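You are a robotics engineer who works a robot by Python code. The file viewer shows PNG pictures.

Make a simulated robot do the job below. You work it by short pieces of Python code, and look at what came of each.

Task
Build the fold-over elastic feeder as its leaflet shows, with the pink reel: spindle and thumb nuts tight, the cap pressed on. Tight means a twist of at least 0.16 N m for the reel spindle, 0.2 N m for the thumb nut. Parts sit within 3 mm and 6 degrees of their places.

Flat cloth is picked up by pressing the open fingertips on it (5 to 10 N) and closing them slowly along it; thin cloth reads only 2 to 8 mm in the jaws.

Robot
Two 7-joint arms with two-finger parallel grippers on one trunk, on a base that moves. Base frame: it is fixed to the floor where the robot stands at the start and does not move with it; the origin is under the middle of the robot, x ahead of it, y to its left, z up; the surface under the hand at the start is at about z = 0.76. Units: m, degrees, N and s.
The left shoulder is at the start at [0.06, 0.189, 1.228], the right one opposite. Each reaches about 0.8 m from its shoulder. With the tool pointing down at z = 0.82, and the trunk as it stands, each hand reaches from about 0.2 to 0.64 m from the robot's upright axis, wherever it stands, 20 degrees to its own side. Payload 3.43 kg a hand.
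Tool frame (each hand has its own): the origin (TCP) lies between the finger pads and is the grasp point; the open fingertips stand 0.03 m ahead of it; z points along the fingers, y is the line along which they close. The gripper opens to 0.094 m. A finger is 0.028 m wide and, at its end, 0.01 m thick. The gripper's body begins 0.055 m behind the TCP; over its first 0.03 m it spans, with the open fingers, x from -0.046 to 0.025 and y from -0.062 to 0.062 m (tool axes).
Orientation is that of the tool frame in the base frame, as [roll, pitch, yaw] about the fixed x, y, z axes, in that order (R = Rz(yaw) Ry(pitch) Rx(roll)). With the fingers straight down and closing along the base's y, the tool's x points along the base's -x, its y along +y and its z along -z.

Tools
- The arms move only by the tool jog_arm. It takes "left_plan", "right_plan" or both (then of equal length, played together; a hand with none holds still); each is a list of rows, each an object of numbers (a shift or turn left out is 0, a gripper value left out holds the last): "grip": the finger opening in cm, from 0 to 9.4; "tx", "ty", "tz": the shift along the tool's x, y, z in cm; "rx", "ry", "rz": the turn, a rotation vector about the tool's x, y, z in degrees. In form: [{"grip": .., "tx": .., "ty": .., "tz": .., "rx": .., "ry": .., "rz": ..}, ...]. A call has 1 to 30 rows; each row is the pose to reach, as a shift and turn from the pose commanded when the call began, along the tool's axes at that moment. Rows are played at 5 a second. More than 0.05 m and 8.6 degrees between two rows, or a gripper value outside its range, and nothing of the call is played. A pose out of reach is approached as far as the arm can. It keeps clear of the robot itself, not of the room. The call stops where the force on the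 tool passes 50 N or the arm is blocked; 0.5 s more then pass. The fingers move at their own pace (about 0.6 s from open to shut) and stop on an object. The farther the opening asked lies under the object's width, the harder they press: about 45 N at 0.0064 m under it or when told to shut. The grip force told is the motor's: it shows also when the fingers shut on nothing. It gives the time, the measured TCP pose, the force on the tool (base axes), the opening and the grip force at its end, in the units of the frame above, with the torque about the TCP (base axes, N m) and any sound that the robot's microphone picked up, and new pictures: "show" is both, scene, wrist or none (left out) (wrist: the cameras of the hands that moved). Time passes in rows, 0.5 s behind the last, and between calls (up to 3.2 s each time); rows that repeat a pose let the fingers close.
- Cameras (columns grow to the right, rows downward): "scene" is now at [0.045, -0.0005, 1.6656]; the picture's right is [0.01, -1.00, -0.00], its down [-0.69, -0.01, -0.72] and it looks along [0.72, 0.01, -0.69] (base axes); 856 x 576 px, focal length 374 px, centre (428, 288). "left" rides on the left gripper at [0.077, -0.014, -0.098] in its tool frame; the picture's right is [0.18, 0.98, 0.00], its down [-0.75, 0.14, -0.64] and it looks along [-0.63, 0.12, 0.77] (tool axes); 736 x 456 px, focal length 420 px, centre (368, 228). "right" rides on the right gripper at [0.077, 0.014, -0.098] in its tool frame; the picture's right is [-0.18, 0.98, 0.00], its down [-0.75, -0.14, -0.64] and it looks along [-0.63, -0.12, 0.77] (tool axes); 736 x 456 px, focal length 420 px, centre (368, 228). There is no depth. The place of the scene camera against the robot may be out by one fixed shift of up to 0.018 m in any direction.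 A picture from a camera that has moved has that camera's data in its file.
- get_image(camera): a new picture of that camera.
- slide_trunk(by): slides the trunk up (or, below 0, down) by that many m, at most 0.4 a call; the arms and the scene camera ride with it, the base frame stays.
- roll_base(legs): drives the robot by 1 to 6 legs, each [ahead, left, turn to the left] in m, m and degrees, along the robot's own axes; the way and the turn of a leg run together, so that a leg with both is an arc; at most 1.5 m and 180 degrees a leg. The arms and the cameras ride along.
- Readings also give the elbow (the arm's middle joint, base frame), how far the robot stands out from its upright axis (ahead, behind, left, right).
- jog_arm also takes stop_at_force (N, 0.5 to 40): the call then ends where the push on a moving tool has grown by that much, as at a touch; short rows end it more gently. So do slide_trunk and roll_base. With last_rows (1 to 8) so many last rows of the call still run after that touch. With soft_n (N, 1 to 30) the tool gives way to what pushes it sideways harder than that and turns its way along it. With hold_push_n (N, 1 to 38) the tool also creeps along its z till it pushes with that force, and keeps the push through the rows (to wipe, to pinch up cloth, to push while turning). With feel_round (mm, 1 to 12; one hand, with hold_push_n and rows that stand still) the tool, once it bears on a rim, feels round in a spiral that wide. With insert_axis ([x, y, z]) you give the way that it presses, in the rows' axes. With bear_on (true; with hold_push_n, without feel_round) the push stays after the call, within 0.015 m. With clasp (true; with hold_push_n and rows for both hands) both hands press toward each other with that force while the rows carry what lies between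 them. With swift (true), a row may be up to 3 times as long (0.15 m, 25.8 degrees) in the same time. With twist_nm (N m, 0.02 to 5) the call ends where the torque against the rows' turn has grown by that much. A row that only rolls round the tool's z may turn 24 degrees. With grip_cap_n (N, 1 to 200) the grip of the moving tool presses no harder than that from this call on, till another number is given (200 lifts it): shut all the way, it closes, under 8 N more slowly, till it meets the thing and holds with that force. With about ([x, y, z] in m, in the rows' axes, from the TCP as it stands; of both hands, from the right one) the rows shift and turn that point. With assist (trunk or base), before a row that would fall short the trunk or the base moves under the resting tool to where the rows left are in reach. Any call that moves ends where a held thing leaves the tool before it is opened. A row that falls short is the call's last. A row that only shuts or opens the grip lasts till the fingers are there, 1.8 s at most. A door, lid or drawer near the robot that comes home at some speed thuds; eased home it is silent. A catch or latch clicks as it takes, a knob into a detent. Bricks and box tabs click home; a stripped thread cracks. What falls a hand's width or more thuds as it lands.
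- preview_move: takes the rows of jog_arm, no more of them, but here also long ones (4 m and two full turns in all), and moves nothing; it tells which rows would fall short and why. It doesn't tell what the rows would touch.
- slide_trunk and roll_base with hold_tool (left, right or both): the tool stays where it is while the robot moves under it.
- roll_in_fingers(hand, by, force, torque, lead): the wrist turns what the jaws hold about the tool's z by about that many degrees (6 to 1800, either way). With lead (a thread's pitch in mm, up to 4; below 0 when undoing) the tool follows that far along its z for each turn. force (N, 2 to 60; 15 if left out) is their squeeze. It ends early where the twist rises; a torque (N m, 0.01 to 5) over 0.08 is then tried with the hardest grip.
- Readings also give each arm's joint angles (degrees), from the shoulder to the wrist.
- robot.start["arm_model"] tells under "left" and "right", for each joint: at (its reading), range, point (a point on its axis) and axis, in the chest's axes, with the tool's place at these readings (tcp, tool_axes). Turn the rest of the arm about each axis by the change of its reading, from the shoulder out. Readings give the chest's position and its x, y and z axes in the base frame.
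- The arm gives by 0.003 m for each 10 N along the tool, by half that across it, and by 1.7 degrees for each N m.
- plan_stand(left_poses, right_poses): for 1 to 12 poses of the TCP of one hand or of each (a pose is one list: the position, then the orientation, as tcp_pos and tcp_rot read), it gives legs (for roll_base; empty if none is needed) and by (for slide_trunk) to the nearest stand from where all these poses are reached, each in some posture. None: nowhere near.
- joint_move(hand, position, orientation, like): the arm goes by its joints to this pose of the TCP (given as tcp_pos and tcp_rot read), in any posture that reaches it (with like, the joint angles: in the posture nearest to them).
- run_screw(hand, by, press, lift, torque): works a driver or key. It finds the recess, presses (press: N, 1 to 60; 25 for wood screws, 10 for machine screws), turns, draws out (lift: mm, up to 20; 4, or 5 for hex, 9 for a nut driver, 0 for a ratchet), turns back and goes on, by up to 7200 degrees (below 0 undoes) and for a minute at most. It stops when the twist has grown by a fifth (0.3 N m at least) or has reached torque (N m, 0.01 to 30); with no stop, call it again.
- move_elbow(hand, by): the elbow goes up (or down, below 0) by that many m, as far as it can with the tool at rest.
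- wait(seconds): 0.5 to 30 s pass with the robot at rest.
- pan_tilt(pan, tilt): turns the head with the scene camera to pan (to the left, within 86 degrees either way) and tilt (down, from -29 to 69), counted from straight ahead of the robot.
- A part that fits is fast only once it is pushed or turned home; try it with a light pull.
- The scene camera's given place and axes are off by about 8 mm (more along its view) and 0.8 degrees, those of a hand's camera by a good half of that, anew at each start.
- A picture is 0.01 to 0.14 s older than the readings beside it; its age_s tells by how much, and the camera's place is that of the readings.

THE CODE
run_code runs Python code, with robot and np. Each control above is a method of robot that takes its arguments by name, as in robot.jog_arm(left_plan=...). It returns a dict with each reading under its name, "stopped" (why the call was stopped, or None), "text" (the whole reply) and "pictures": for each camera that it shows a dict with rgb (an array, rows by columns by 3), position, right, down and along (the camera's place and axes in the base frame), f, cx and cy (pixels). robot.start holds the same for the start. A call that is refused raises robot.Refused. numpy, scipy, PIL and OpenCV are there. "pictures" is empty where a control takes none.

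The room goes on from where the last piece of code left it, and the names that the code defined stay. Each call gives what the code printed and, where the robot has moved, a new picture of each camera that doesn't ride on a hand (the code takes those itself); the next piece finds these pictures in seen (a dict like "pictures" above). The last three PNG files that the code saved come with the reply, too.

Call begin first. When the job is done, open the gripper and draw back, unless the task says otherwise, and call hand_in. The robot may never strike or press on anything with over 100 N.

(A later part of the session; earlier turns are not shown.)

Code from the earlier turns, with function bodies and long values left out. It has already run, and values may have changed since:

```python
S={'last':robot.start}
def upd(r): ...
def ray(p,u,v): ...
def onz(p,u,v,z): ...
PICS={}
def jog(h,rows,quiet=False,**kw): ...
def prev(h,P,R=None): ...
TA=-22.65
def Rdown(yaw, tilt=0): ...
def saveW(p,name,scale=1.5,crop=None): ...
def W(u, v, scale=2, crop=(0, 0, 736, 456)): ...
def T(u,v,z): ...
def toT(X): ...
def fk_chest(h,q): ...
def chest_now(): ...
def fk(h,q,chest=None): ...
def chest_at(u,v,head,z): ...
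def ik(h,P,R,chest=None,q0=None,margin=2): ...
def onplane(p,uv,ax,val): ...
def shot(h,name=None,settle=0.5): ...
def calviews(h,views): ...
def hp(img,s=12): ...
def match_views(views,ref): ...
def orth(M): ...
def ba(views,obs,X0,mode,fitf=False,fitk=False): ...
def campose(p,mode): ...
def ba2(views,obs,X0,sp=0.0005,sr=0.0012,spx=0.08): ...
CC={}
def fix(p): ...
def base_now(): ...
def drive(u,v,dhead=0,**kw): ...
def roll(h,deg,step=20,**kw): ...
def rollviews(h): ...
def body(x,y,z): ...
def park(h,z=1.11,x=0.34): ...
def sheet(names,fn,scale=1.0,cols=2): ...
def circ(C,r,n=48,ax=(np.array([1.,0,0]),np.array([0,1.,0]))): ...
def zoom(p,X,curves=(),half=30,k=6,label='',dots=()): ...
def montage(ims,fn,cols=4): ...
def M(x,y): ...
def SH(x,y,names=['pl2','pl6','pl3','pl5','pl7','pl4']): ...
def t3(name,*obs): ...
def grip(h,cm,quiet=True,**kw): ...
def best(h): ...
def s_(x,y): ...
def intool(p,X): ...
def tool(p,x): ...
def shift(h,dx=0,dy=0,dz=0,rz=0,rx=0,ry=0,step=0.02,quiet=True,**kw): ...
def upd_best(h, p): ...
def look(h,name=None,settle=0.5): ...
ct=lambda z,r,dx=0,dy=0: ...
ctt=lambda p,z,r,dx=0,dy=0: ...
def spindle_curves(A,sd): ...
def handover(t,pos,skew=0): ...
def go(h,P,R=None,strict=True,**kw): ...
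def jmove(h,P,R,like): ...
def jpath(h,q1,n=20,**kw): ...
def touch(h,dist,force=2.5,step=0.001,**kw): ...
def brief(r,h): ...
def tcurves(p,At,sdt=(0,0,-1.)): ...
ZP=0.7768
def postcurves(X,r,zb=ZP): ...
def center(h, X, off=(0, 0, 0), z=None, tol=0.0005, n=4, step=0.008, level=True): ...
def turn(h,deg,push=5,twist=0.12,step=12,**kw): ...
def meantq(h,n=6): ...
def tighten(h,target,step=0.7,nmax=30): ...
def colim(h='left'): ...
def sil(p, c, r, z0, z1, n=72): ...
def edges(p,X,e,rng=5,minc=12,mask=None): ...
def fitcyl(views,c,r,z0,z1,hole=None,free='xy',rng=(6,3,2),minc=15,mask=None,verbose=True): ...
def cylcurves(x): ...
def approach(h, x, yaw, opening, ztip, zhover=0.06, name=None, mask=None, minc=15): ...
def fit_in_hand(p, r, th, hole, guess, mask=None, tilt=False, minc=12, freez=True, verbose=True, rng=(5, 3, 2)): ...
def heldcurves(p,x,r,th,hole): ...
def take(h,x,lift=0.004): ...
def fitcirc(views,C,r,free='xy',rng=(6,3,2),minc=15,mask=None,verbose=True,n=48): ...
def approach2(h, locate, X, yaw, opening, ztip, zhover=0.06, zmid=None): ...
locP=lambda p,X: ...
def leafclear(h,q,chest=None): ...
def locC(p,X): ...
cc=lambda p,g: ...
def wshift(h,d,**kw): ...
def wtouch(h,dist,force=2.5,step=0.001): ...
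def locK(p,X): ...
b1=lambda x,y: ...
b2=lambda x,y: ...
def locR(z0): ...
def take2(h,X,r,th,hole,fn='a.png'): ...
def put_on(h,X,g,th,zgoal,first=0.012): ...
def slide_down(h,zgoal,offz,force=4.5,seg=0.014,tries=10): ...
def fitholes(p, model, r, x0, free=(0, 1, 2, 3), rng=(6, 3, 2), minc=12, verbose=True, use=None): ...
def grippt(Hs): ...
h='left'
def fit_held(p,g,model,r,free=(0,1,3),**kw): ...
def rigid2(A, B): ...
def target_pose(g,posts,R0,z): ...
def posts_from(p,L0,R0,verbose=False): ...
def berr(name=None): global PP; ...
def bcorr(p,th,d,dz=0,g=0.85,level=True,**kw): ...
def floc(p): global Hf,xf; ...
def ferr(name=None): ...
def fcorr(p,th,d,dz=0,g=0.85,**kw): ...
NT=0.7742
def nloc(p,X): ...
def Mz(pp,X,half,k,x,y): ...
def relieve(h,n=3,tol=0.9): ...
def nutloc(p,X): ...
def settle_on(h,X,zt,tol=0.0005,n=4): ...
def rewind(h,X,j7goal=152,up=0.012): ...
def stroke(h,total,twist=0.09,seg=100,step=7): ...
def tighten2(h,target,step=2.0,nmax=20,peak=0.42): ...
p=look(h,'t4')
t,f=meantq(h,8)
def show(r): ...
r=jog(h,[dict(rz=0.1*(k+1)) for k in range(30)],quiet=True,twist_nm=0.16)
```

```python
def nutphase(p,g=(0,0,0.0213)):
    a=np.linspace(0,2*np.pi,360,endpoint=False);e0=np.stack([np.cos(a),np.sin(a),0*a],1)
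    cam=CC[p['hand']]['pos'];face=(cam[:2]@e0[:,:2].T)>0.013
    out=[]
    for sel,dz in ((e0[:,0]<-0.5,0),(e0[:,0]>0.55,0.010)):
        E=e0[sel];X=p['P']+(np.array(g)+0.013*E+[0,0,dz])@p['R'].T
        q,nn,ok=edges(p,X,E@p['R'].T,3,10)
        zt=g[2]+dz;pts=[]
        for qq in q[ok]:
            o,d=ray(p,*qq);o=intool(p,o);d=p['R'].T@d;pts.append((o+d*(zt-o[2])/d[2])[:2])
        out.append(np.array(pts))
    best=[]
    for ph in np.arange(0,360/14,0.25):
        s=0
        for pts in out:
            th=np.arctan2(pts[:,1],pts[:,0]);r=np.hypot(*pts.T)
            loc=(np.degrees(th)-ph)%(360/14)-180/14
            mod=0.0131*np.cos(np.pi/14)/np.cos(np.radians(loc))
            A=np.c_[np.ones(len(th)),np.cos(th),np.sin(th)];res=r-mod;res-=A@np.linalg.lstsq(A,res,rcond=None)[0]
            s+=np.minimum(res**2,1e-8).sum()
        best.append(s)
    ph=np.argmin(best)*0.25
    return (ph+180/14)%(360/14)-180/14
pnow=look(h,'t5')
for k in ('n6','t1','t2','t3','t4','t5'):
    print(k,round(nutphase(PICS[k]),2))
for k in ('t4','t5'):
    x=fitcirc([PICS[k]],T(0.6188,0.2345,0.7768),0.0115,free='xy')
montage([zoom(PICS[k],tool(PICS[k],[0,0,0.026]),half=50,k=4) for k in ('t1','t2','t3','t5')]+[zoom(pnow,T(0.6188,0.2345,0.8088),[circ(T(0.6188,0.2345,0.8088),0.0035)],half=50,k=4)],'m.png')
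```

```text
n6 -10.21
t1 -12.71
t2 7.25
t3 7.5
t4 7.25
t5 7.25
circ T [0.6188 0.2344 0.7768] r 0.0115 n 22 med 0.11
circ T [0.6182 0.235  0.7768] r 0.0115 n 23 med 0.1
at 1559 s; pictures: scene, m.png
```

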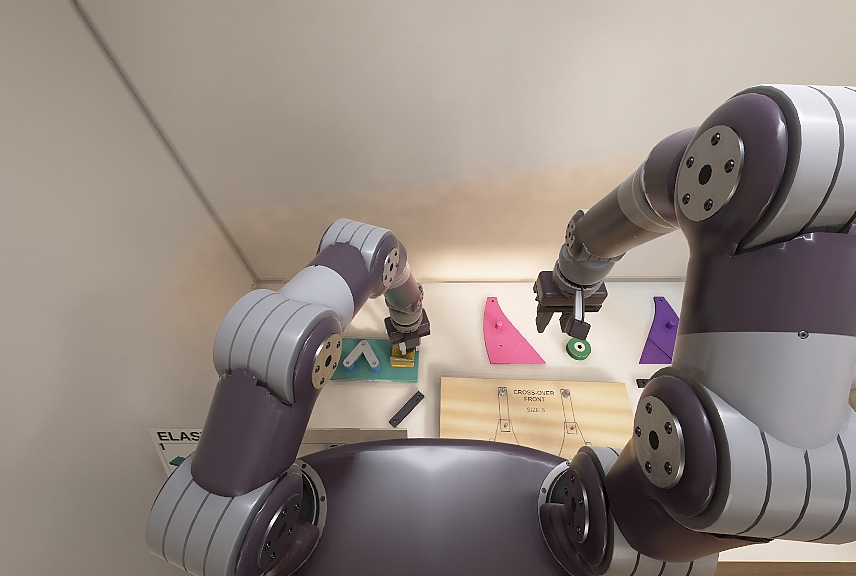

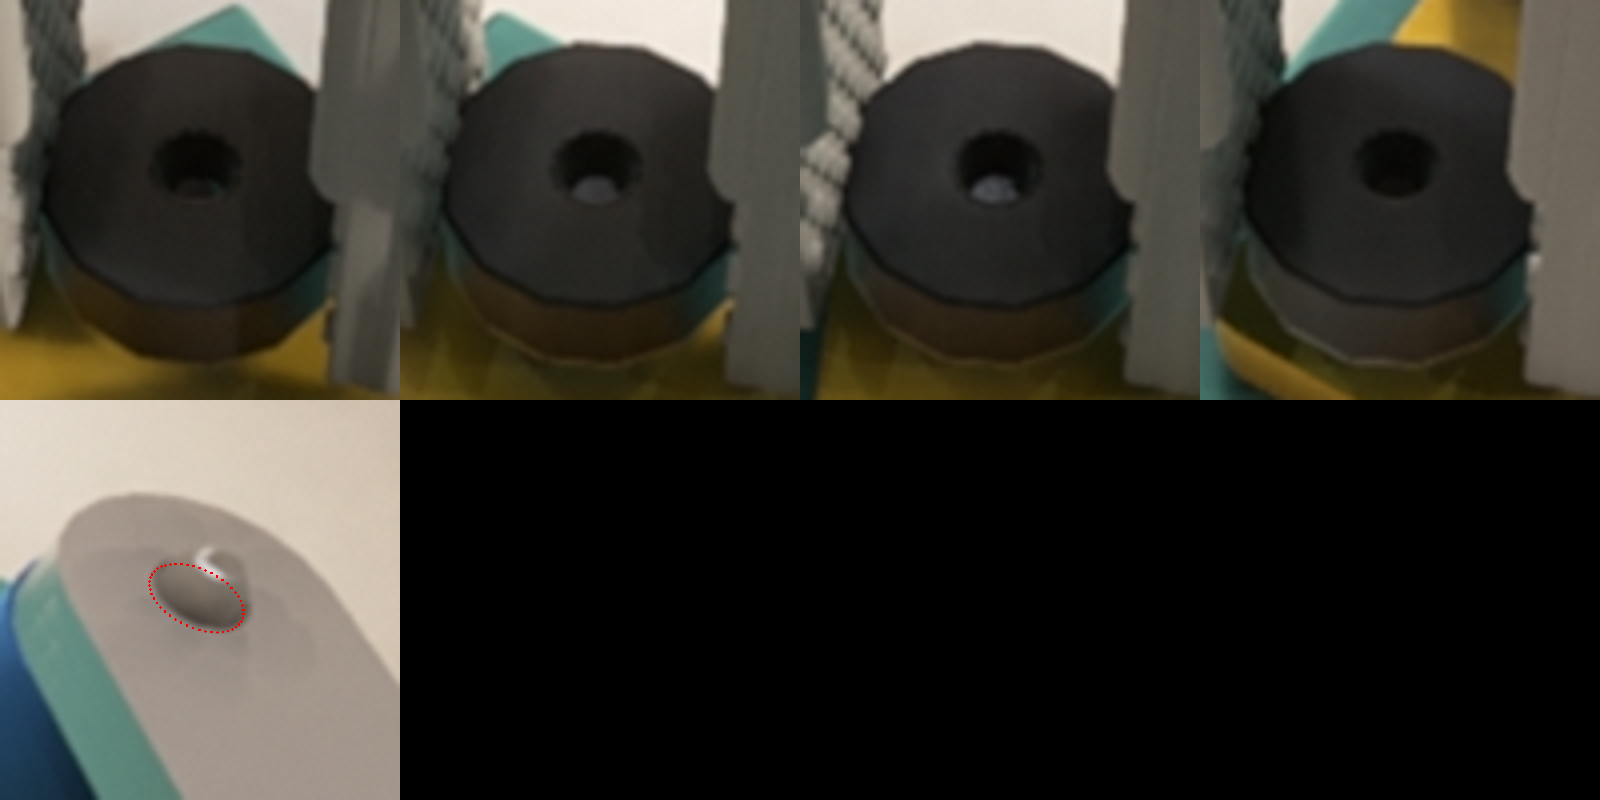

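```python
r=jog(h,[dict(rz=-0.1*(k+1)) for k in range(25)],quiet=True);show(r)
for i in range(3): show(upd(robot.wait(seconds=0.5)))
t,f=meantq(h,8);print('rest',t,f,S['last'][h+'_joint angles'][6])
r=jog(h,[dict(rz=0.1*(k+1)) for k in range(25)],quiet=True);show(r)
for i in range(3): show(upd(robot.wait(seconds=0.5)))
t,f=meantq(h,8);print('rest',t,f,S['last'][h+'_joint angles'][6])
```

```text
1564.4 [0.05, 0.2, -0.17] [-1.9, 1.6, 0.3] -140.2 [-179.4, 0.1, -3.1] 0.0247 None
1564.9 [0.04, 0.17, -0.06] [-2.4, 1.7, -0.6] -140.1 [-179.5, 0.1, -2.8] 0.0247 None
1565.4 [0.05, 0.18, -0.04] [-2.4, 3.1, -0.1] -140.0 [-179.5, 0.1, -2.8] 0.0247 None
1565.9 [0.02, 0.15, -0.06] [-2.3, 1.3, 0.0] -140.0 [-179.5, 0.1, -2.7] 0.0247 None
rest [ 0.0125  0.1462 -0.0212] [-2.1012  2.255  -0.075 ] -139.9
1575.1 [-0.05, -0.01, 0.12] [-2.7, 2.7, -0.4] -141.5 [-179.5, 0.1, -4.4] 0.0247 None
1575.6 [-0.04, -0.05, 0.13] [-2.5, 2.1, -0.2] -141.7 [-179.5, 0.2, -4.6] 0.0247 None
1576.1 [-0.04, -0.05, 0.12] [-2.7, 3.0, 0.1] -141.9 [-179.5, 0.2, -4.7] 0.0247 None
1576.6 [-0.05, -0.03, 0.08] [-2.9, 2.3, -0.1] -141.9 [-179.5, 0.2, -4.7] 0.0247 None
rest [-0.045  -0.0212  0.0775] [-2.505   2.6025  0.015 ] -142.0
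at 1581 s; pictures: scene
```

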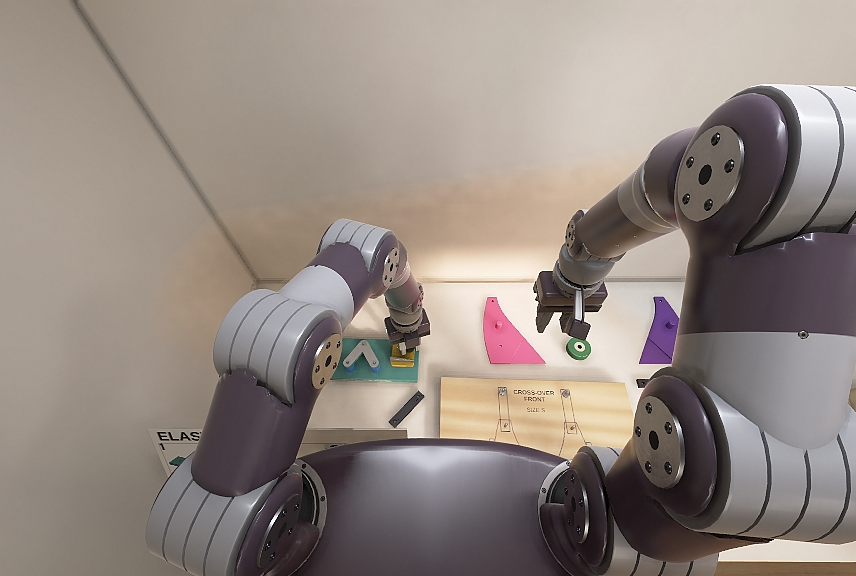

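```python
grip(h,3.4);p=look(h,'t6');ph6=nutphase(p);print('phase',ph6,S['last'][h+'_joint angles'][6],S['last'][h+'_tcp_rot'])
upd(robot.wait(seconds=15));p=look(h,'t7');print('phase after 15 s',nutphase(p))
shift(h,dz=-0.015,step=0.004);shift(h,dz=-0.08,step=0.02)
roll(h,-130)
N2=T(0.538,0.448,0.7742)
for st in [(0.22,0.096),(0.22,0.0),(0.22,-0.05),(0.18,0.03),(0.16,0.05),(0.14,0.1),(0.22,-0.1),(0.18,-0.05)]:
    ch=chest_at(st[0],st[1],TA,1.2376)
    for yw in (172,):
        q,e1,e2=ik(h,N2+[0,0,0.021],Rdown(TA+yw),chest=ch,q0=[10,60,30,70,0,20,120]);print(st,yw,np.round(q,0),round(e1,1),leafclear(h,q,ch))
```

```text
phase 7.5 -142.0 [np.float64(-179.59494495349546), np.float64(-0.1798322283906561), np.float64(-4.952432078555549)]
phase after 15 s 7.5
(0.22, 0.096) 172 [ 32.  52.  50.  79.   9.  -1. 131.] 0.0 [0.246 0.251 0.114 0.124]
(0.22, 0.0) 172 [ 45.  60.  37.  74.  -1.   9. 128.] 0.0 [0.246 0.235 0.108 0.124]
(0.22, -0.05) 172 [ 50.  65.  32.  68.  -0.  15. 122.] 0.0 [0.246 0.221 0.104 0.124]
(0.18, 0.03) 172 [ 37.  62.  35.  73.  -0.  10. 135.] 0.0 [0.268 0.229 0.105 0.124]
(0.16, 0.05) 172 [ 33.  62.  35.  72.  -0.  11. 139.] 0.0 [0.277 0.226 0.103 0.124]
(0.14, 0.1) 172 [ 25.  61.  36.  73.  -0.  10. 147.] 0.0 [0.286 0.228 0.103 0.124]
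(0.22, -0.1) 172 [ 54.  71.  26.  60.  -0.  23. 118.] 0.0 [0.245 0.202 0.1   0.124]
(0.18, -0.05) 172 [ 46.  69.  28.  63.  -0.  21. 126.] 0.0 [0.263 0.206 0.098 0.124]
at 1602 s; pictures: scene
```

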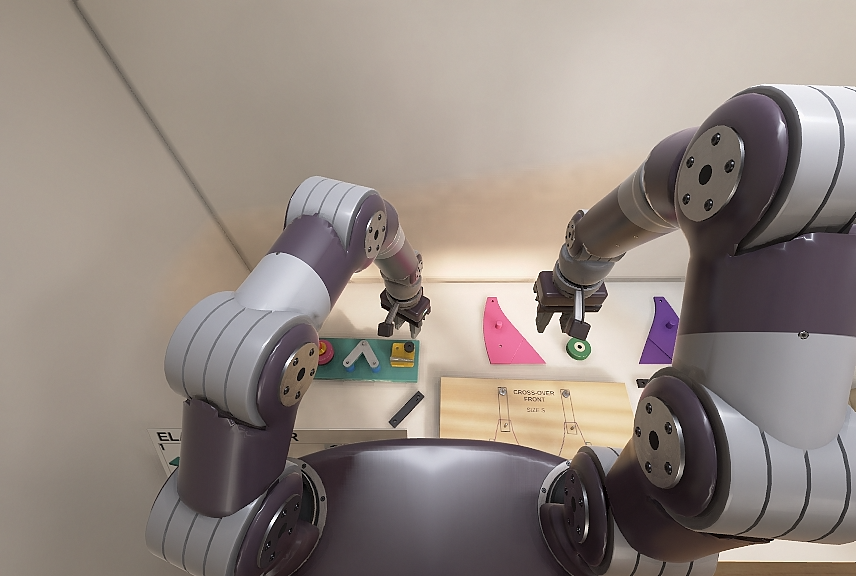

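```python
go(h,T(0.66,0.30,1.0),Rdown(TA+30),quiet=True)
r=drive(0.218,-0.03)
go(h,T(0.64,0.36,0.99),Rdown(TA+100),quiet=True,grip=5)
print(S['last']['left_joint angles'],leafclear(h,S['last']['left_joint angles']))
prev(h,T(0.56,0.44,0.92),Rdown(TA+172))
go(h,T(0.57,0.43,0.93),Rdown(TA+172),step=0.02)
print(S['last']['left_joint angles'],leafclear(h,S['last']['left_joint angles']))
p=look(h,'m1');saveW(p,'m1.png',1.5)
```

```text
base T [ 0.2179 -0.0291  0.    ] head-TA -0.3500000000000014 stop None chest z 1.2369 []
[29.4, 32.0, 32.3, 84.7, 0.5, 31.0, 70.2] [0.244 0.341 0.269 0.222]
every row is in reach
l t 1612.5 T [0.5695, 0.4309, 0.9313] rot [-179.9, -0.1, -30.6] F [0.1, -0.5, -0.5] Tq [0.03, 0.03, -0.01] w 0.0498 gf 0.1 j7 129.0  
[43.2, 37.4, 36.3, 83.9, 0.0, 22.3, 129.0] [0.245 0.332 0.179 0.148]
at 1613 s; pictures: scene, m1.png
```

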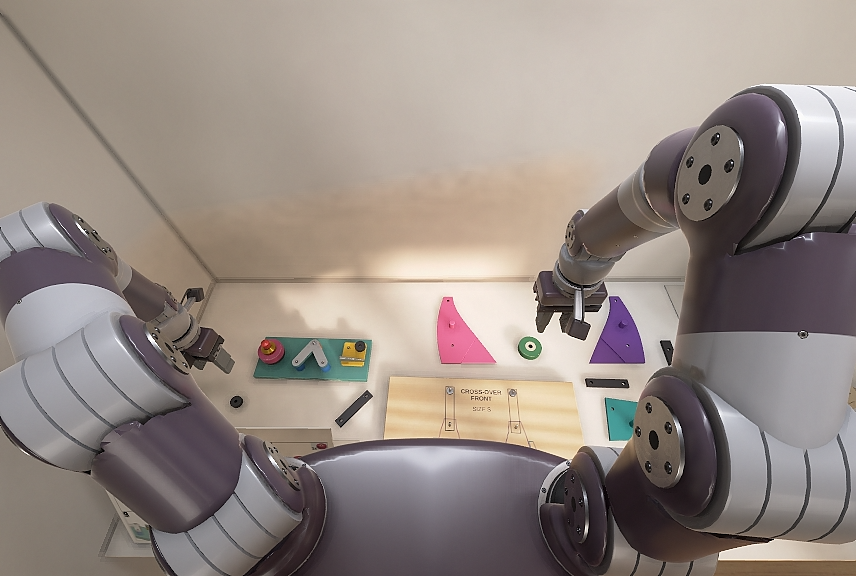

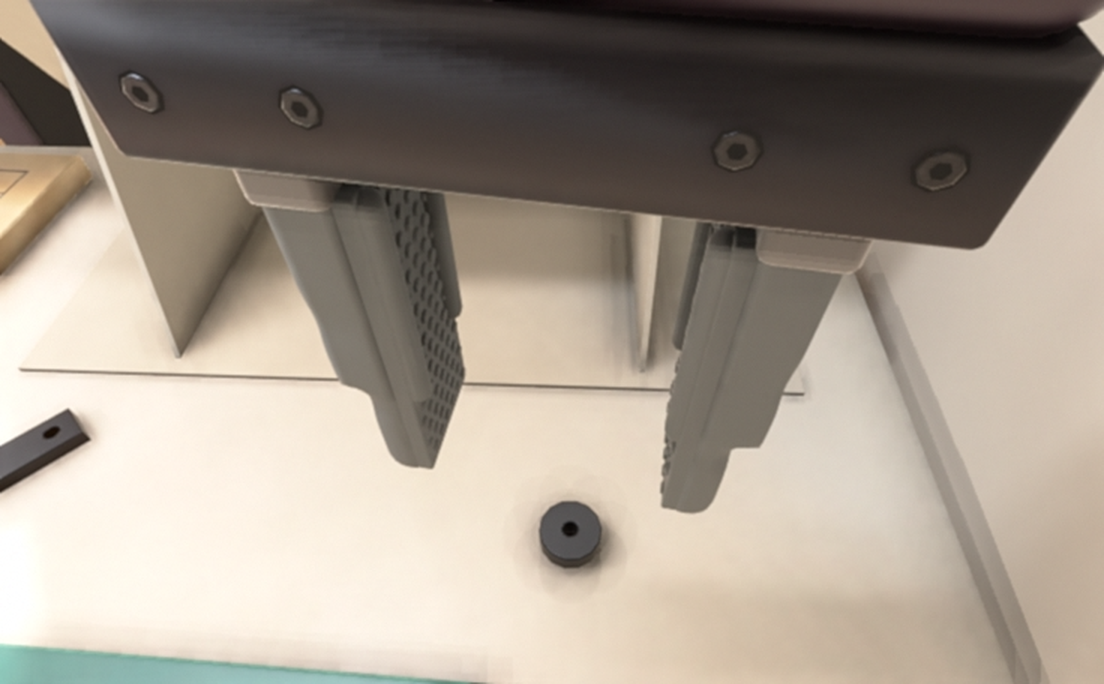

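```python
X0=onz(p,*W(570,529,1.5),NT);print(toT(X0))
X0=nloc(p,X0)
q,e1,e2=ik(h,X0+[0,0,0.021],Rdown(TA+172));print(np.round(q),leafclear(h,q))
p,XN2=approach2(h,nloc,X0,TA+172,3.8,NT-0.0092,zhover=0.045)
print('phase',nutphase(p,intool(p,XN2)))
montage([zoom(p,XN2,cylcurves([XN2[0],XN2[1],0.0129,NT-0.01,NT,0.0033]),half=75,k=5)],'m.png')
```

```text
[0.5352 0.4356 0.7742]
fit T [0.5353 0.4357 0.7742] r 0.0129 z0 0.7642 hole 0.0033 n 93 med 0.23
[ 47.  60.  39.  71.  -0.  11. 125.] [0.245 0.23  0.105 0.121]
fit T [0.5343 0.4347 0.7742] r 0.0129 z0 0.7642 hole 0.0033 n 93 med 0.44
fit T [0.5349 0.4357 0.7742] r 0.0129 z0 0.7642 hole 0.0033 n 91 med 0.45
  off mm [ 0.15 -0.61] z 0.8157 tilt [-0.06 -0.01]
fit T [0.5357 0.4358 0.7742] r 0.0129 z0 0.7642 hole 0.0033 n 89 med 0.27
  off mm [0.4  0.65] z 0.8078 tilt [-0.07 -0.01]
fit T [0.5367 0.4351 0.7742] r 0.0129 z0 0.7642 hole 0.0033 n 90 med 0.23
  off mm [ 0.7  -0.75] z 0.7946 tilt [-0.06 -0.01]
fit T [0.5352 0.4349 0.7742] r 0.0129 z0 0.7642 hole 0.0033 n 87 med 0.32
  off mm [-0.82  0.22] z 0.7958 tilt [-0.09 -0.01]
fit T [0.5351 0.4349 0.7742] r 0.0129 z0 0.7642 hole 0.0033 n 86 med 0.34
  off mm [-0.84  0.27] z 0.7958 tilt [-0.09 -0.01]
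fit T [0.5358 0.4351 0.7742] r 0.0129 z0 0.7642 hole 0.0033 n 86 med 0.24
final off [ 0.98 -0.29 20.36] z 0.7945600875790035 [0.17, 0.03, 0.03]
phase 4.0
at 1622 s; pictures: scene, m.png
```

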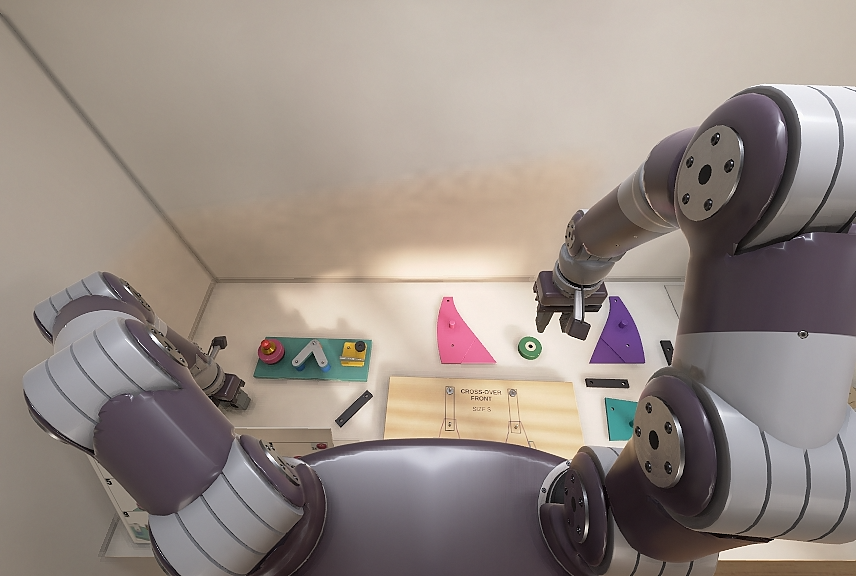

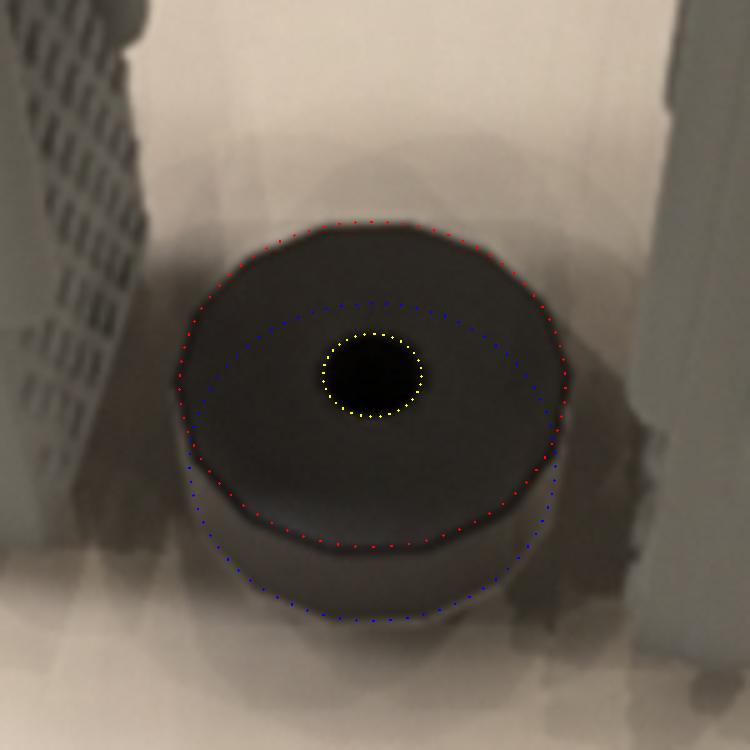

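```python
for i in range(4):
    o=intool(p,XN2)
    if np.hypot(*o[:2])<0.0005: break
    shift(h,o[0]*0.35,o[1]*0.35,0);p=look(h);XN2=nloc(p,XN2);print(np.round(intool(p,XN2)*1000,2))
gN=take2(h,XN2,0.0131,0.010,0.0033)
```

```text
fit T [0.5358 0.4351 0.7742] r 0.0129 z0 0.7642 hole 0.0033 n 87 med 0.25
[ 0.99 -0.31 20.36]
fit T [0.5358 0.4351 0.7742] r 0.0129 z0 0.7642 hole 0.0033 n 87 med 0.25
[ 0.99 -0.29 20.36]
fit T [0.535  0.4345 0.7742] r 0.0129 z0 0.7642 hole 0.0033 n 84 med 0.57
[-1.01  0.66 22.2 ]
fit T [0.5351 0.4345 0.7742] r 0.0129 z0 0.7642 hole 0.0033 n 82 med 0.56
[-0.94  0.69 22.1 ]
l t 1626.8 T [0.5337, 0.4357, 0.796] rot [-179.9, -0.2, -30.9] F [0.6, -0.2, 1.0] Tq [0.02, -0.04, 0.01] w 0.0255 gf 45.2 j7 122.9  
in hand mm [ 0.16  0.1  21.17] tilt 0.0 n 66 med 0.28
l t 1629.4 T [0.5334, 0.4357, 0.8166] rot [-179.9, -0.2, -30.9] F [0.1, -0.9, -0.1] Tq [-0.02, 0.02, 0.03] w 0.0255 gf 44.8 j7 122.8  
in hand mm [ 0.19  0.15 21.17] tilt 0.0 n 65 med 0.38
at 1630 s; pictures: scene, a.png
```

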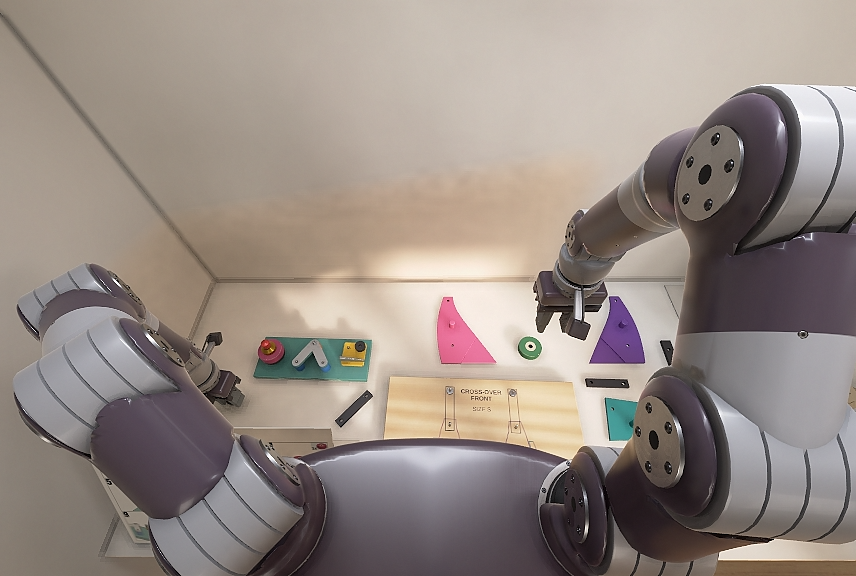

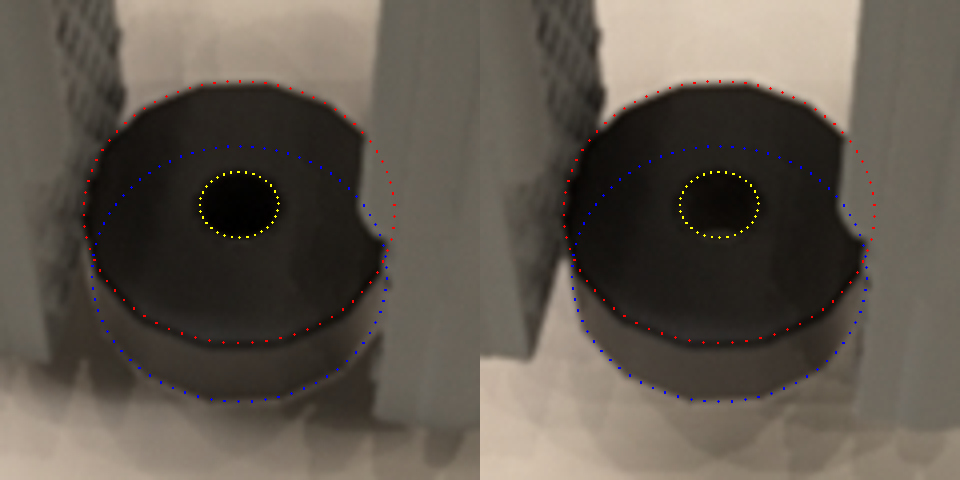

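```python
shift(h,dz=-0.03,step=0.006);shift(h,dz=-0.07,step=0.012)
go(h,T(0.60,0.37,0.96),Rdown(TA+160),step=0.015,quiet=True)
go(h,T(0.67,0.14,0.98),Rdown(TA+130),step=0.02,quiet=True)
r=drive(0.215,0.11)
PBt=T(0.6692,0.2650,0.8185)
go(h,np.r_[PBt[:2],0.90],Rdown(TA+140),step=0.015,quiet=True)
j7=S['last']['left_joint angles'][6];roll(h,-(152-j7),step=12)
offN=np.array([0.0001,0.0001,0.0352])
p=center(h,PBt,offN,z=0.892,tol=0.0008,n=2)
pb1=look(h,'m2',0.8);brief(S['last'],h)
g_=fit_in_hand(pb1,0.0131,0.010,0.0033,gN,freez=False)
saveW(pb1,'m2.png',1.5)
montage([zoom(pb1,PBt,[circ(PBt,0.0021),circ(np.r_[PBt[:2],0.8085],0.0035)],half=25,k=10)],'m.png')
```

```text
base T [0.2134 0.1091 0.    ] head-TA 0.14999999999999858 stop None chest z 1.2377 []
centre err mm [ 0.46 -0.06] z 0.8923 tilt 0.17 iters 1
l t 1645.8 T [0.6688, 0.265, 0.8923] rot [-180.0, 0.2, -56.0] F [-0.7, -0.3, 0.4] Tq [0.03, -0.01, 0.01] w 0.0255 gf 45.1 j7 151.7  
in hand mm [ 0.2   0.14 21.17] tilt 0.0 n 63 med 0.39
at 1646 s; pictures: scene, m2.png, m.png
```

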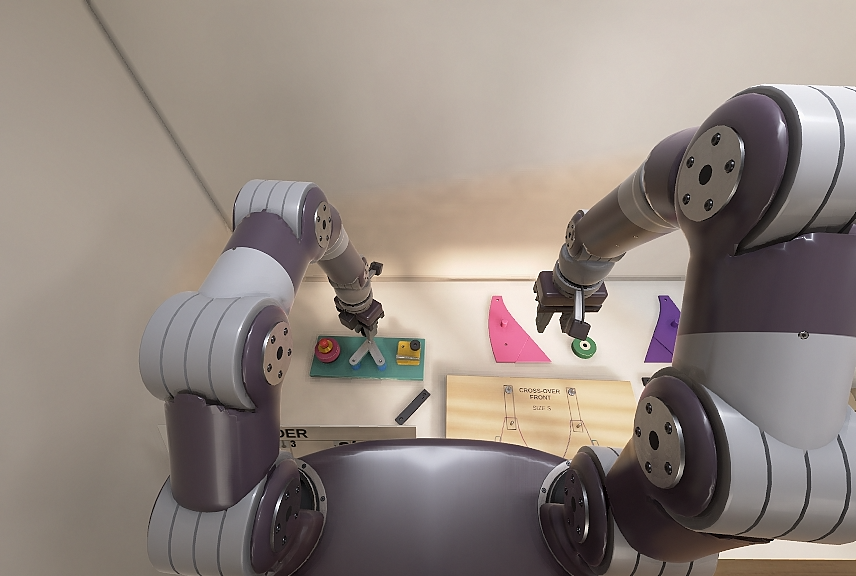

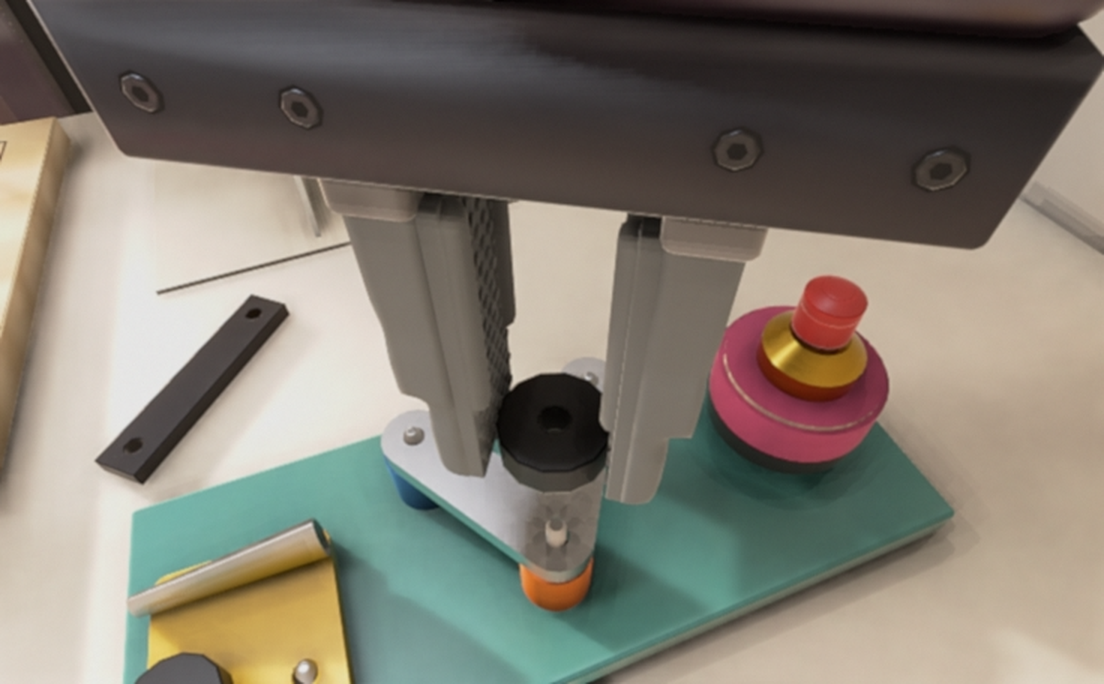

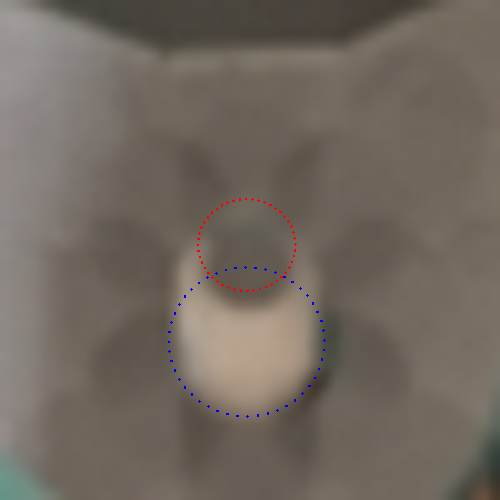

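```python
PBt=PBt+0.0006*np.r_[pb1['R'][:2,0],0];print(toT(PBt))
p=center(h,PBt,offN,z=PBt[2]+offN[2]+0.003,tol=0.0004,n=5)
r=touch(h,0.011,3.5,0.0006)
p=look(h,'m3',0.8);print('bottom',round(p['P'][2]-offN[2],4),S['last'][h+'_mean force'],np.round(intool(p,PBt)*1000,2))
g_=fit_in_hand(p,0.0131,0.010,0.0033,gN,freez=False)
saveW(p,'m3.png',1.5)
```

```text
[0.6697 0.2647 0.8185]
centre err mm [-0.19  0.93] z 0.8572 tilt 0.26 iters 4
l t 1655.2 T [0.6705, 0.2645, 0.8514] rot [-179.7, 0.0, -55.5] F [0.9, 0.1, -0.3] Tq [0.04, 0.01, 0.01] w 0.0255 gf 44.9 j7 152.6 | STOP: stopped in row 14 (left hand): the force on the tool changed by as much as was asked; the commanded pose now l 
bottom 0.8167 [-0.07, 0.24, 0.49] [-1.33 -0.22 33.44]
in hand mm [ 0.05 -0.05 21.17] tilt 0.0 n 64 med 0.42
at 1656 s; pictures: scene, m3.png
```

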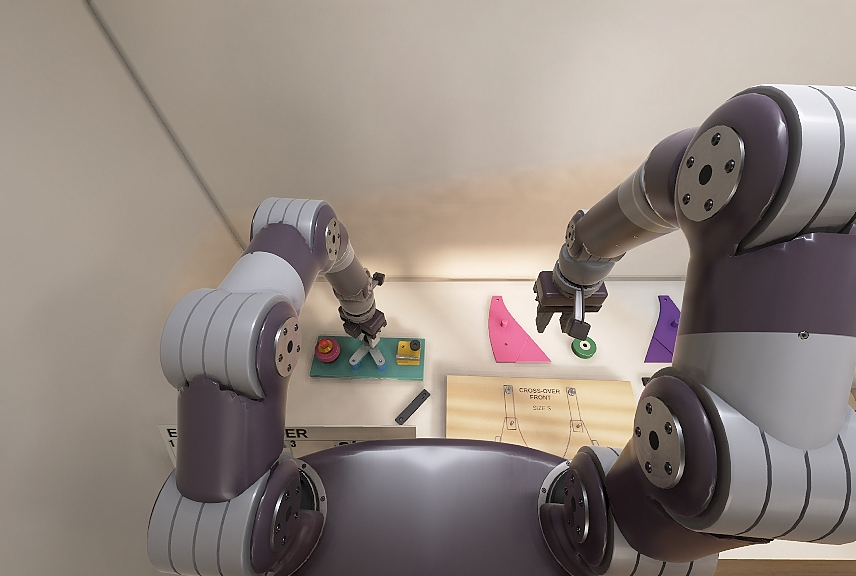

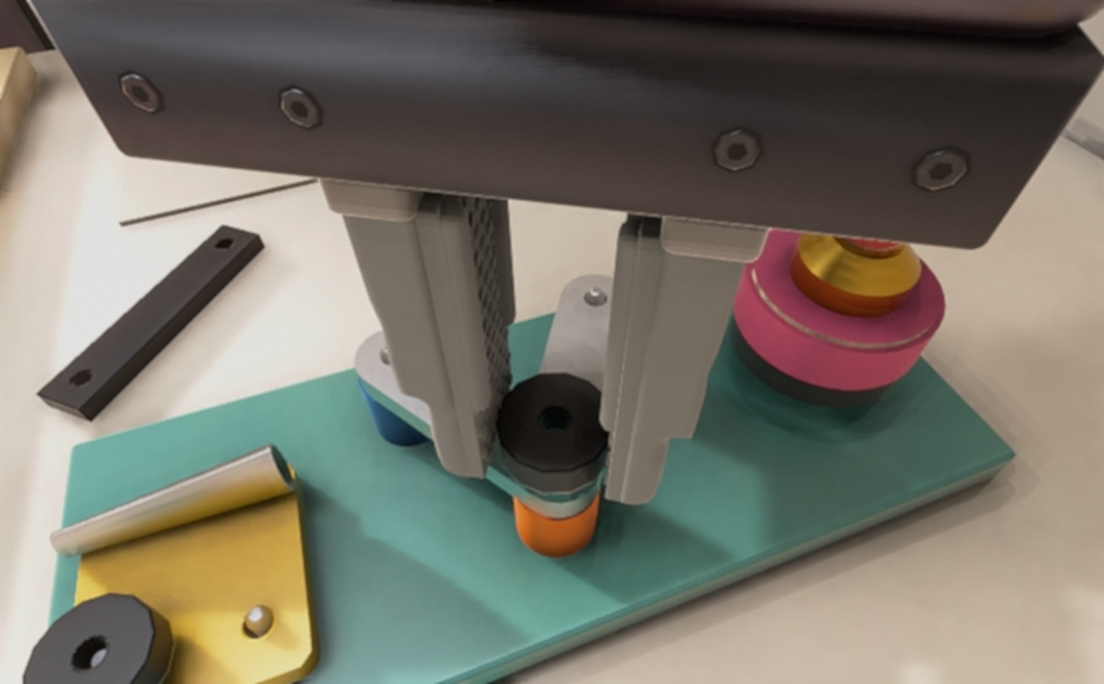

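```python
def bref(p):
    a=fitcirc([p],np.r_[PBt[:2],ZP],0.0115,free='xy',mask=lambda p,q,X,e:(e@p['R'][:,0])>0.3,verbose=False,rng=(5,3,2))
    return a[:3]
a1=bref(pb1);print('roller in hover view',toT(a1),'post-roller',np.round(toT(PBt)-toT(a1),4))
a=bref(p);o=intool(p,np.r_[a[:2]+(PBt-a1)[:2],PBt[2]]);print('now',toT(a),np.round(o*1000,2))
shift(h,o[0]*0.7,o[1]*0.7,-0.0003)
p=look(h);a=bref(p);o=intool(p,np.r_[a[:2]+(PBt-a1)[:2],PBt[2]]);print('now',toT(a),np.round(o*1000,2),S['last'][h+'_mean force'])
r=touch(h,0.007,3.5,0.0005)
p=look(h,'m4',0.8);a=bref(p);o=intool(p,np.r_[a[:2]+(PBt-a1)[:2],PBt[2]])
print('bottom',round(p['P'][2]-offN[2],4),S['last'][h+'_mean force'],np.round(o*1000,2))
g_=fit_in_hand(p,0.0131,0.010,0.0033,gN,freez=False)
```

```text
roller in hover view [0.6696 0.2647 0.7768] post-roller [ 0.0001 -0.      0.0417]
now [0.6701 0.2642 0.7768] [-0.64 -0.09 33.44]
now [0.6701 0.2653 0.7768] [ 0.11  0.48 32.91] [0.0, 0.05, -0.31]
l t 1659.2 T [0.67, 0.2647, 0.8474] rot [-179.8, 0.0, -55.5] F [0.7, -0.4, -0.6] Tq [0.0, 0.07, -0.01] w 0.0255 gf 45.1 j7 152.2 | STOP: stopped in row 9 (left hand): the force on the tool changed by as much as was asked; the commanded pose now li 
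bottom 0.8125 [-0.77, 0.77, -0.35] [ 0.45  0.16 29.17]
in hand mm [ 0.18  0.15 21.17] tilt 0.0 n 63 med 0.5
at 1660 s; pictures: scene
```

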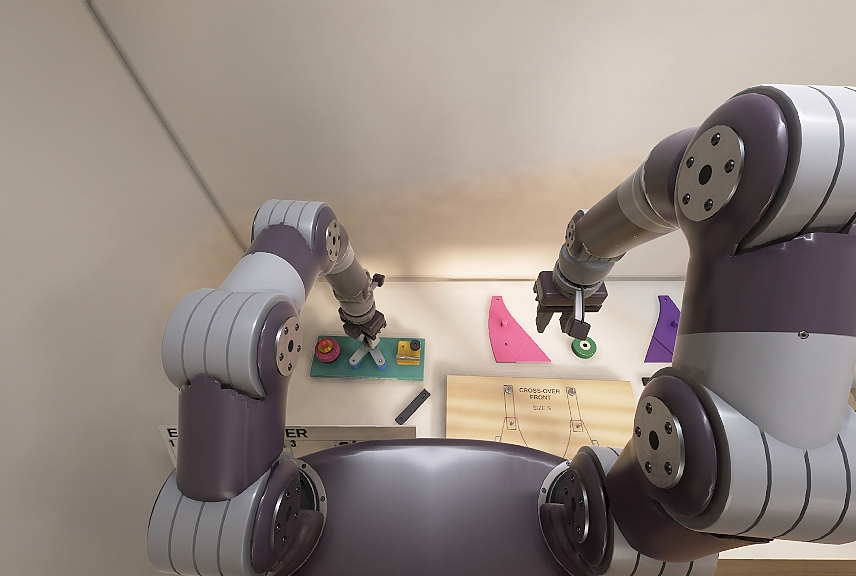

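```python
tot=0
for k in range(3):
    j0=S['last'][h+'_joint angles'][6]
    r=turn(h,102,push=4,twist=0.10,step=8.5)
    p=look(h,None,0.5);tot+=j0-S['last'][h+'_joint angles'][6];print('bottom',round(p['P'][2]-offN[2],4),S['last'][h+'_mean force'],tot)
    if r['stopped']: break
    if np.hypot(*S['last'][h+'_mean force'][:2])>2.5: relieve(h,2,2.0)
r=jog(h,[dict(tz=-0.03*(k+1)) for k in range(12)],stop_at_force=6.5)
p=look(h);print('bottom',round(p['P'][2]-offN[2],4),S['last'][h+'_mean force'])
g_=fit_in_hand(p,0.0131,0.010,0.0033,gN,freez=False)
saveW(p,'m5.png',1.5)
```

```text
l t 1662.9 T [0.6699, 0.2656, 0.8464] rot [-180.0, 0.2, -157.8] F [0.0, 1.1, 5.8] Tq [-0.05, 0.01, 0.03] w 0.0255 gf 45.5 j7 49.8  
bottom 0.811 [1.11, 0.69, 4.23] 102.39999999999999
l t 1666.2 T [0.6714, 0.2655, 0.8475] rot [-179.9, 0.2, 100.1] F [-1.5, -3.0, 2.7] Tq [-0.03, 0.0, 0.03] w 0.0255 gf 44.3 j7 -53.0  
bottom 0.8119 [-0.91, -2.34, 2.44] 205.2
  F [-0.85 -2.54  2.63] Tq [-0.02  0.04 -0.03]
  F [-0.62 -2.48  2.33] Tq [-0.02   0.01  -0.035]
l t 1672.3 T [0.6698, 0.2647, 0.8466] rot [-179.9, 0.2, -1.8] F [-1.5, 1.1, 4.1] Tq [0.02, 0.0, 0.01] w 0.0255 gf 45.4 j7 -154.2  
bottom 0.8114 [-1.0, 1.36, 2.89] 306.59999999999997
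l t 1675.6 T [0.6698, 0.2647, 0.8466] rot [180.0, 0.2, -1.7] F [-1.8, 0.0, -1.2] Tq [0.0, 0.05, -0.03] w 0.0255 gf 45.1 j7 -154.1 | STOP: stopped in row 11 (left hand): the force on the tool changed by as much as was asked; the commanded pose now l 
bottom 0.8115 [-1.39, 0.7, -1.11]
in hand mm [ 0.2   0.11 21.17] tilt 0.0 n 71 med 0.34
at 1676 s; pictures: scene, m5.png
```

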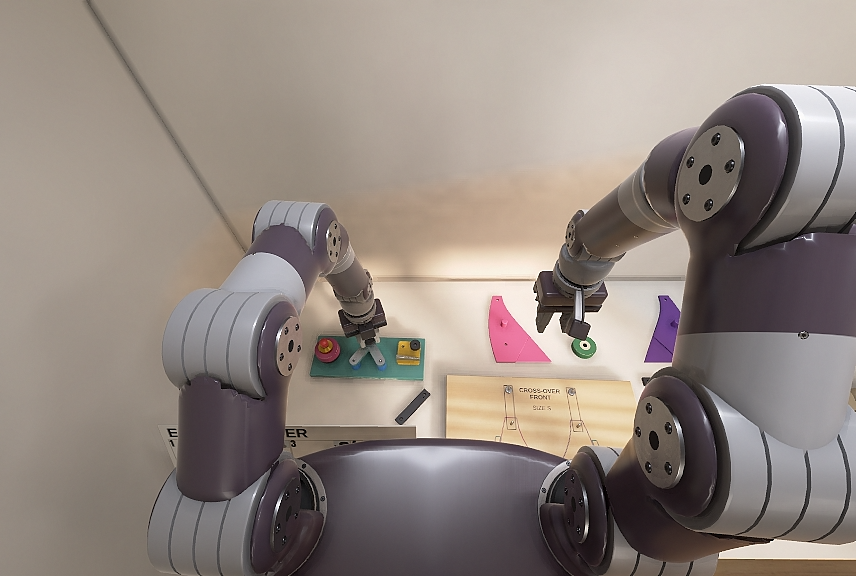

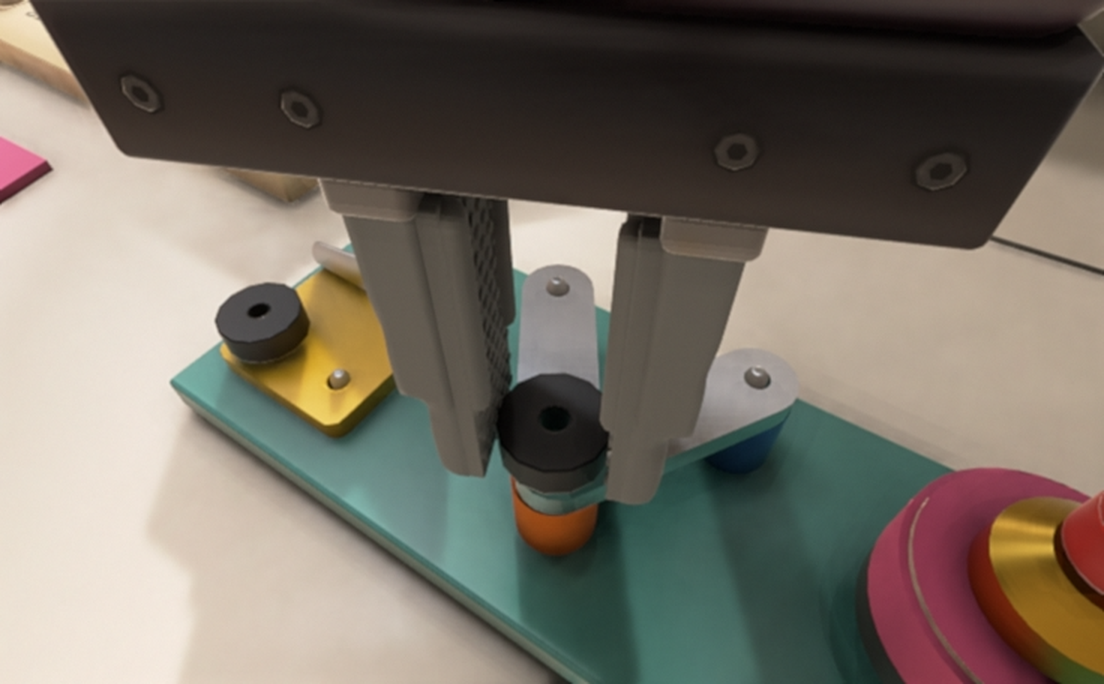

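```python
XB=np.r_[tool(p,[0,0,0.0212])[:2],0.8256]
def relieve(h,n=3,tol=0.9,verbose=False):
    for i in range(n):
        t,f=meantq(h,2)
        if verbose: print('  F',np.round(f,2),'Tq',np.round(t,3))
        if np.hypot(*f[:2])<tol: break
        lat=np.r_[f[:2],0];m=np.linalg.norm(lat);wshift(h,lat*(0.0002+0.00015*m)/m)
for s in range(3):
    p,XB=rewind(h,XB,up=0.004)
    j0=S['last'][h+'_joint angles'][6]
    r,p=stroke(h,j0+155,seg=80)
    d=j0-S['last'][h+'_joint angles'][6];tot+=d;XB[2]-=d/360*0.001;print('total',tot)
    if r['stopped']: break
saveW(p,'m5.png',1.5)
```

```text
off [-0.16  0.08] dz 3.5 tilt [0.07 0.06] nut [0.6708 0.2657 0.8256]
  off [-0.15 -0.23] dz 0.3 tilt [0.09 0.  ] nut [0.6702 0.2651 0.8256]
l t 1689.5 T [0.6695, 0.2653, 0.848] rot [-180.0, 0.2, -133.5] F [2.9, -0.8, 1.6] Tq [0.11, 0.18, 0.01] w 0.0249 gf 45.1 j7 74.6  
   bottom 0.8123 [3.04, -0.5, 2.04]
l t 1695.2 T [0.6705, 0.2643, 0.8483] rot [179.6, 0.1, 146.8] F [0.3, -4.5, 1.5] Tq [0.08, -0.11, 0.04] w 0.0248 gf 44.9 j7 -4.7  
   bottom 0.8123 [1.01, -3.51, 2.09]
l t 1701.0 T [0.6696, 0.2628, 0.8463] rot [179.8, 0.2, 66.4] F [-4.5, -2.7, 0.8] Tq [-0.08, -0.1, 0.05] w 0.0248 gf 44.8 j7 -86.3  
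   bottom 0.811 [-2.47, -1.93, 0.76]
l t 1706.4 T [0.6699, 0.2652, 0.8457] rot [179.9, 0.2, -2.3] F [-1.4, 1.7, 2.5] Tq [-0.16, 0.08, 0.04] w 0.0248 gf 44.4 j7 -155.7  
   bottom 0.8113 [-2.04, 2.82, 3.37]
total 615.7
  off [-0.07 -0.3 ] dz 3.4 tilt [ 0.03 -0.02] nut [0.6703 0.2645 0.8247]
  off [-0.46  0.44] dz 0.9 tilt [ 0.02 -0.01] nut [0.6697 0.2652 0.8247]
  off [-0.49  0.44] dz 0.9 tilt [ 0.02 -0.01] nut [0.6697 0.2652 0.8247]
  off [ 1.01 -0.33] dz -1.0 tilt [0.02 0.02] nut [0.6713 0.265  0.8247]
l t 1725.0 T [0.6689, 0.265, 0.8468] rot [179.9, 0.0, -133.9] F [1.0, 0.0, 2.5] Tq [-0.02, -0.01, 0.02] w 0.0254 gf 44.7 j7 74.2  
   bottom 0.8124 [-0.01, 0.35, 2.55]
l t 1728.3 T [0.6689, 0.265, 0.8465] rot [179.9, 0.1, 146.3] F [0.2, 0.7, 1.8] Tq [0.0, -0.02, 0.02] w 0.0254 gf 45.4 j7 -5.9  
   bottom 0.8115 [0.48, 0.71, 2.82]
l t 1731.6 T [0.6689, 0.265, 0.8463] rot [179.9, 0.0, 66.3] F [0.2, 0.6, 0.9] Tq [-0.03, -0.02, -0.01] w 0.0254 gf 45.5 j7 -86.3  
   bottom 0.8113 [0.67, 0.18, 0.17]
l t 1734.6 T [0.6701, 0.2634, 0.8465] rot [180.0, 0.0, -2.6] F [1.5, 0.4, 1.9] Tq [0.01, -0.03, 0.02] w 0.0254 gf 45.0 j7 -155.1  
   bottom 0.8116 [0.86, 1.06, 2.75]
total 924.7
  off [-0.62  0.73] dz 5.6 tilt [0.08 0.24] nut [0.6697 0.265  0.8239]
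  off [-0.1 -0.2] dz 0.7 tilt [0.03 0.13] nut [0.669  0.2647 0.8239]
l t 1748.2 T [0.67, 0.2644, 0.845] rot [-179.8, 0.0, -134.1] F [2.9, -0.4, 2.4] Tq [0.0, 0.01, 0.05] w 0.0253 gf 45.3 j7 73.3  
   bottom 0.8096 [3.14, -0.15, 2.05]
l t 1753.7 T [0.6703, 0.2641, 0.8447] rot [-180.0, 0.0, 146.1] F [0.5, 0.2, 2.7] Tq [-0.02, -0.06, 0.02] w 0.0253 gf 44.5 j7 -6.5  
   bottom 0.8091 [0.49, 0.37, 2.61]
l t 1757.1 T [0.6704, 0.265, 0.8446] rot [-179.9, 0.1, 65.7] F [-0.4, -1.6, 2.5] Tq [-0.01, -0.01, 0.03] w 0.0253 gf 44.9 j7 -87.2  
   bottom 0.8087 [-0.63, -2.48, 1.85]
l t 1760.0 T [0.6702, 0.2651, 0.8444] rot [-179.9, 0.1, -2.8] F [-0.6, -3.0, 1.8] Tq [-0.03, -0.02, 0.06] w 0.0253 gf 45.0 j7 -155.2  
   bottom 0.8085 [-0.87, -2.42, 2.08]
total 1233.8000000000002
at 1761 s; pictures: scene, m5.png
```

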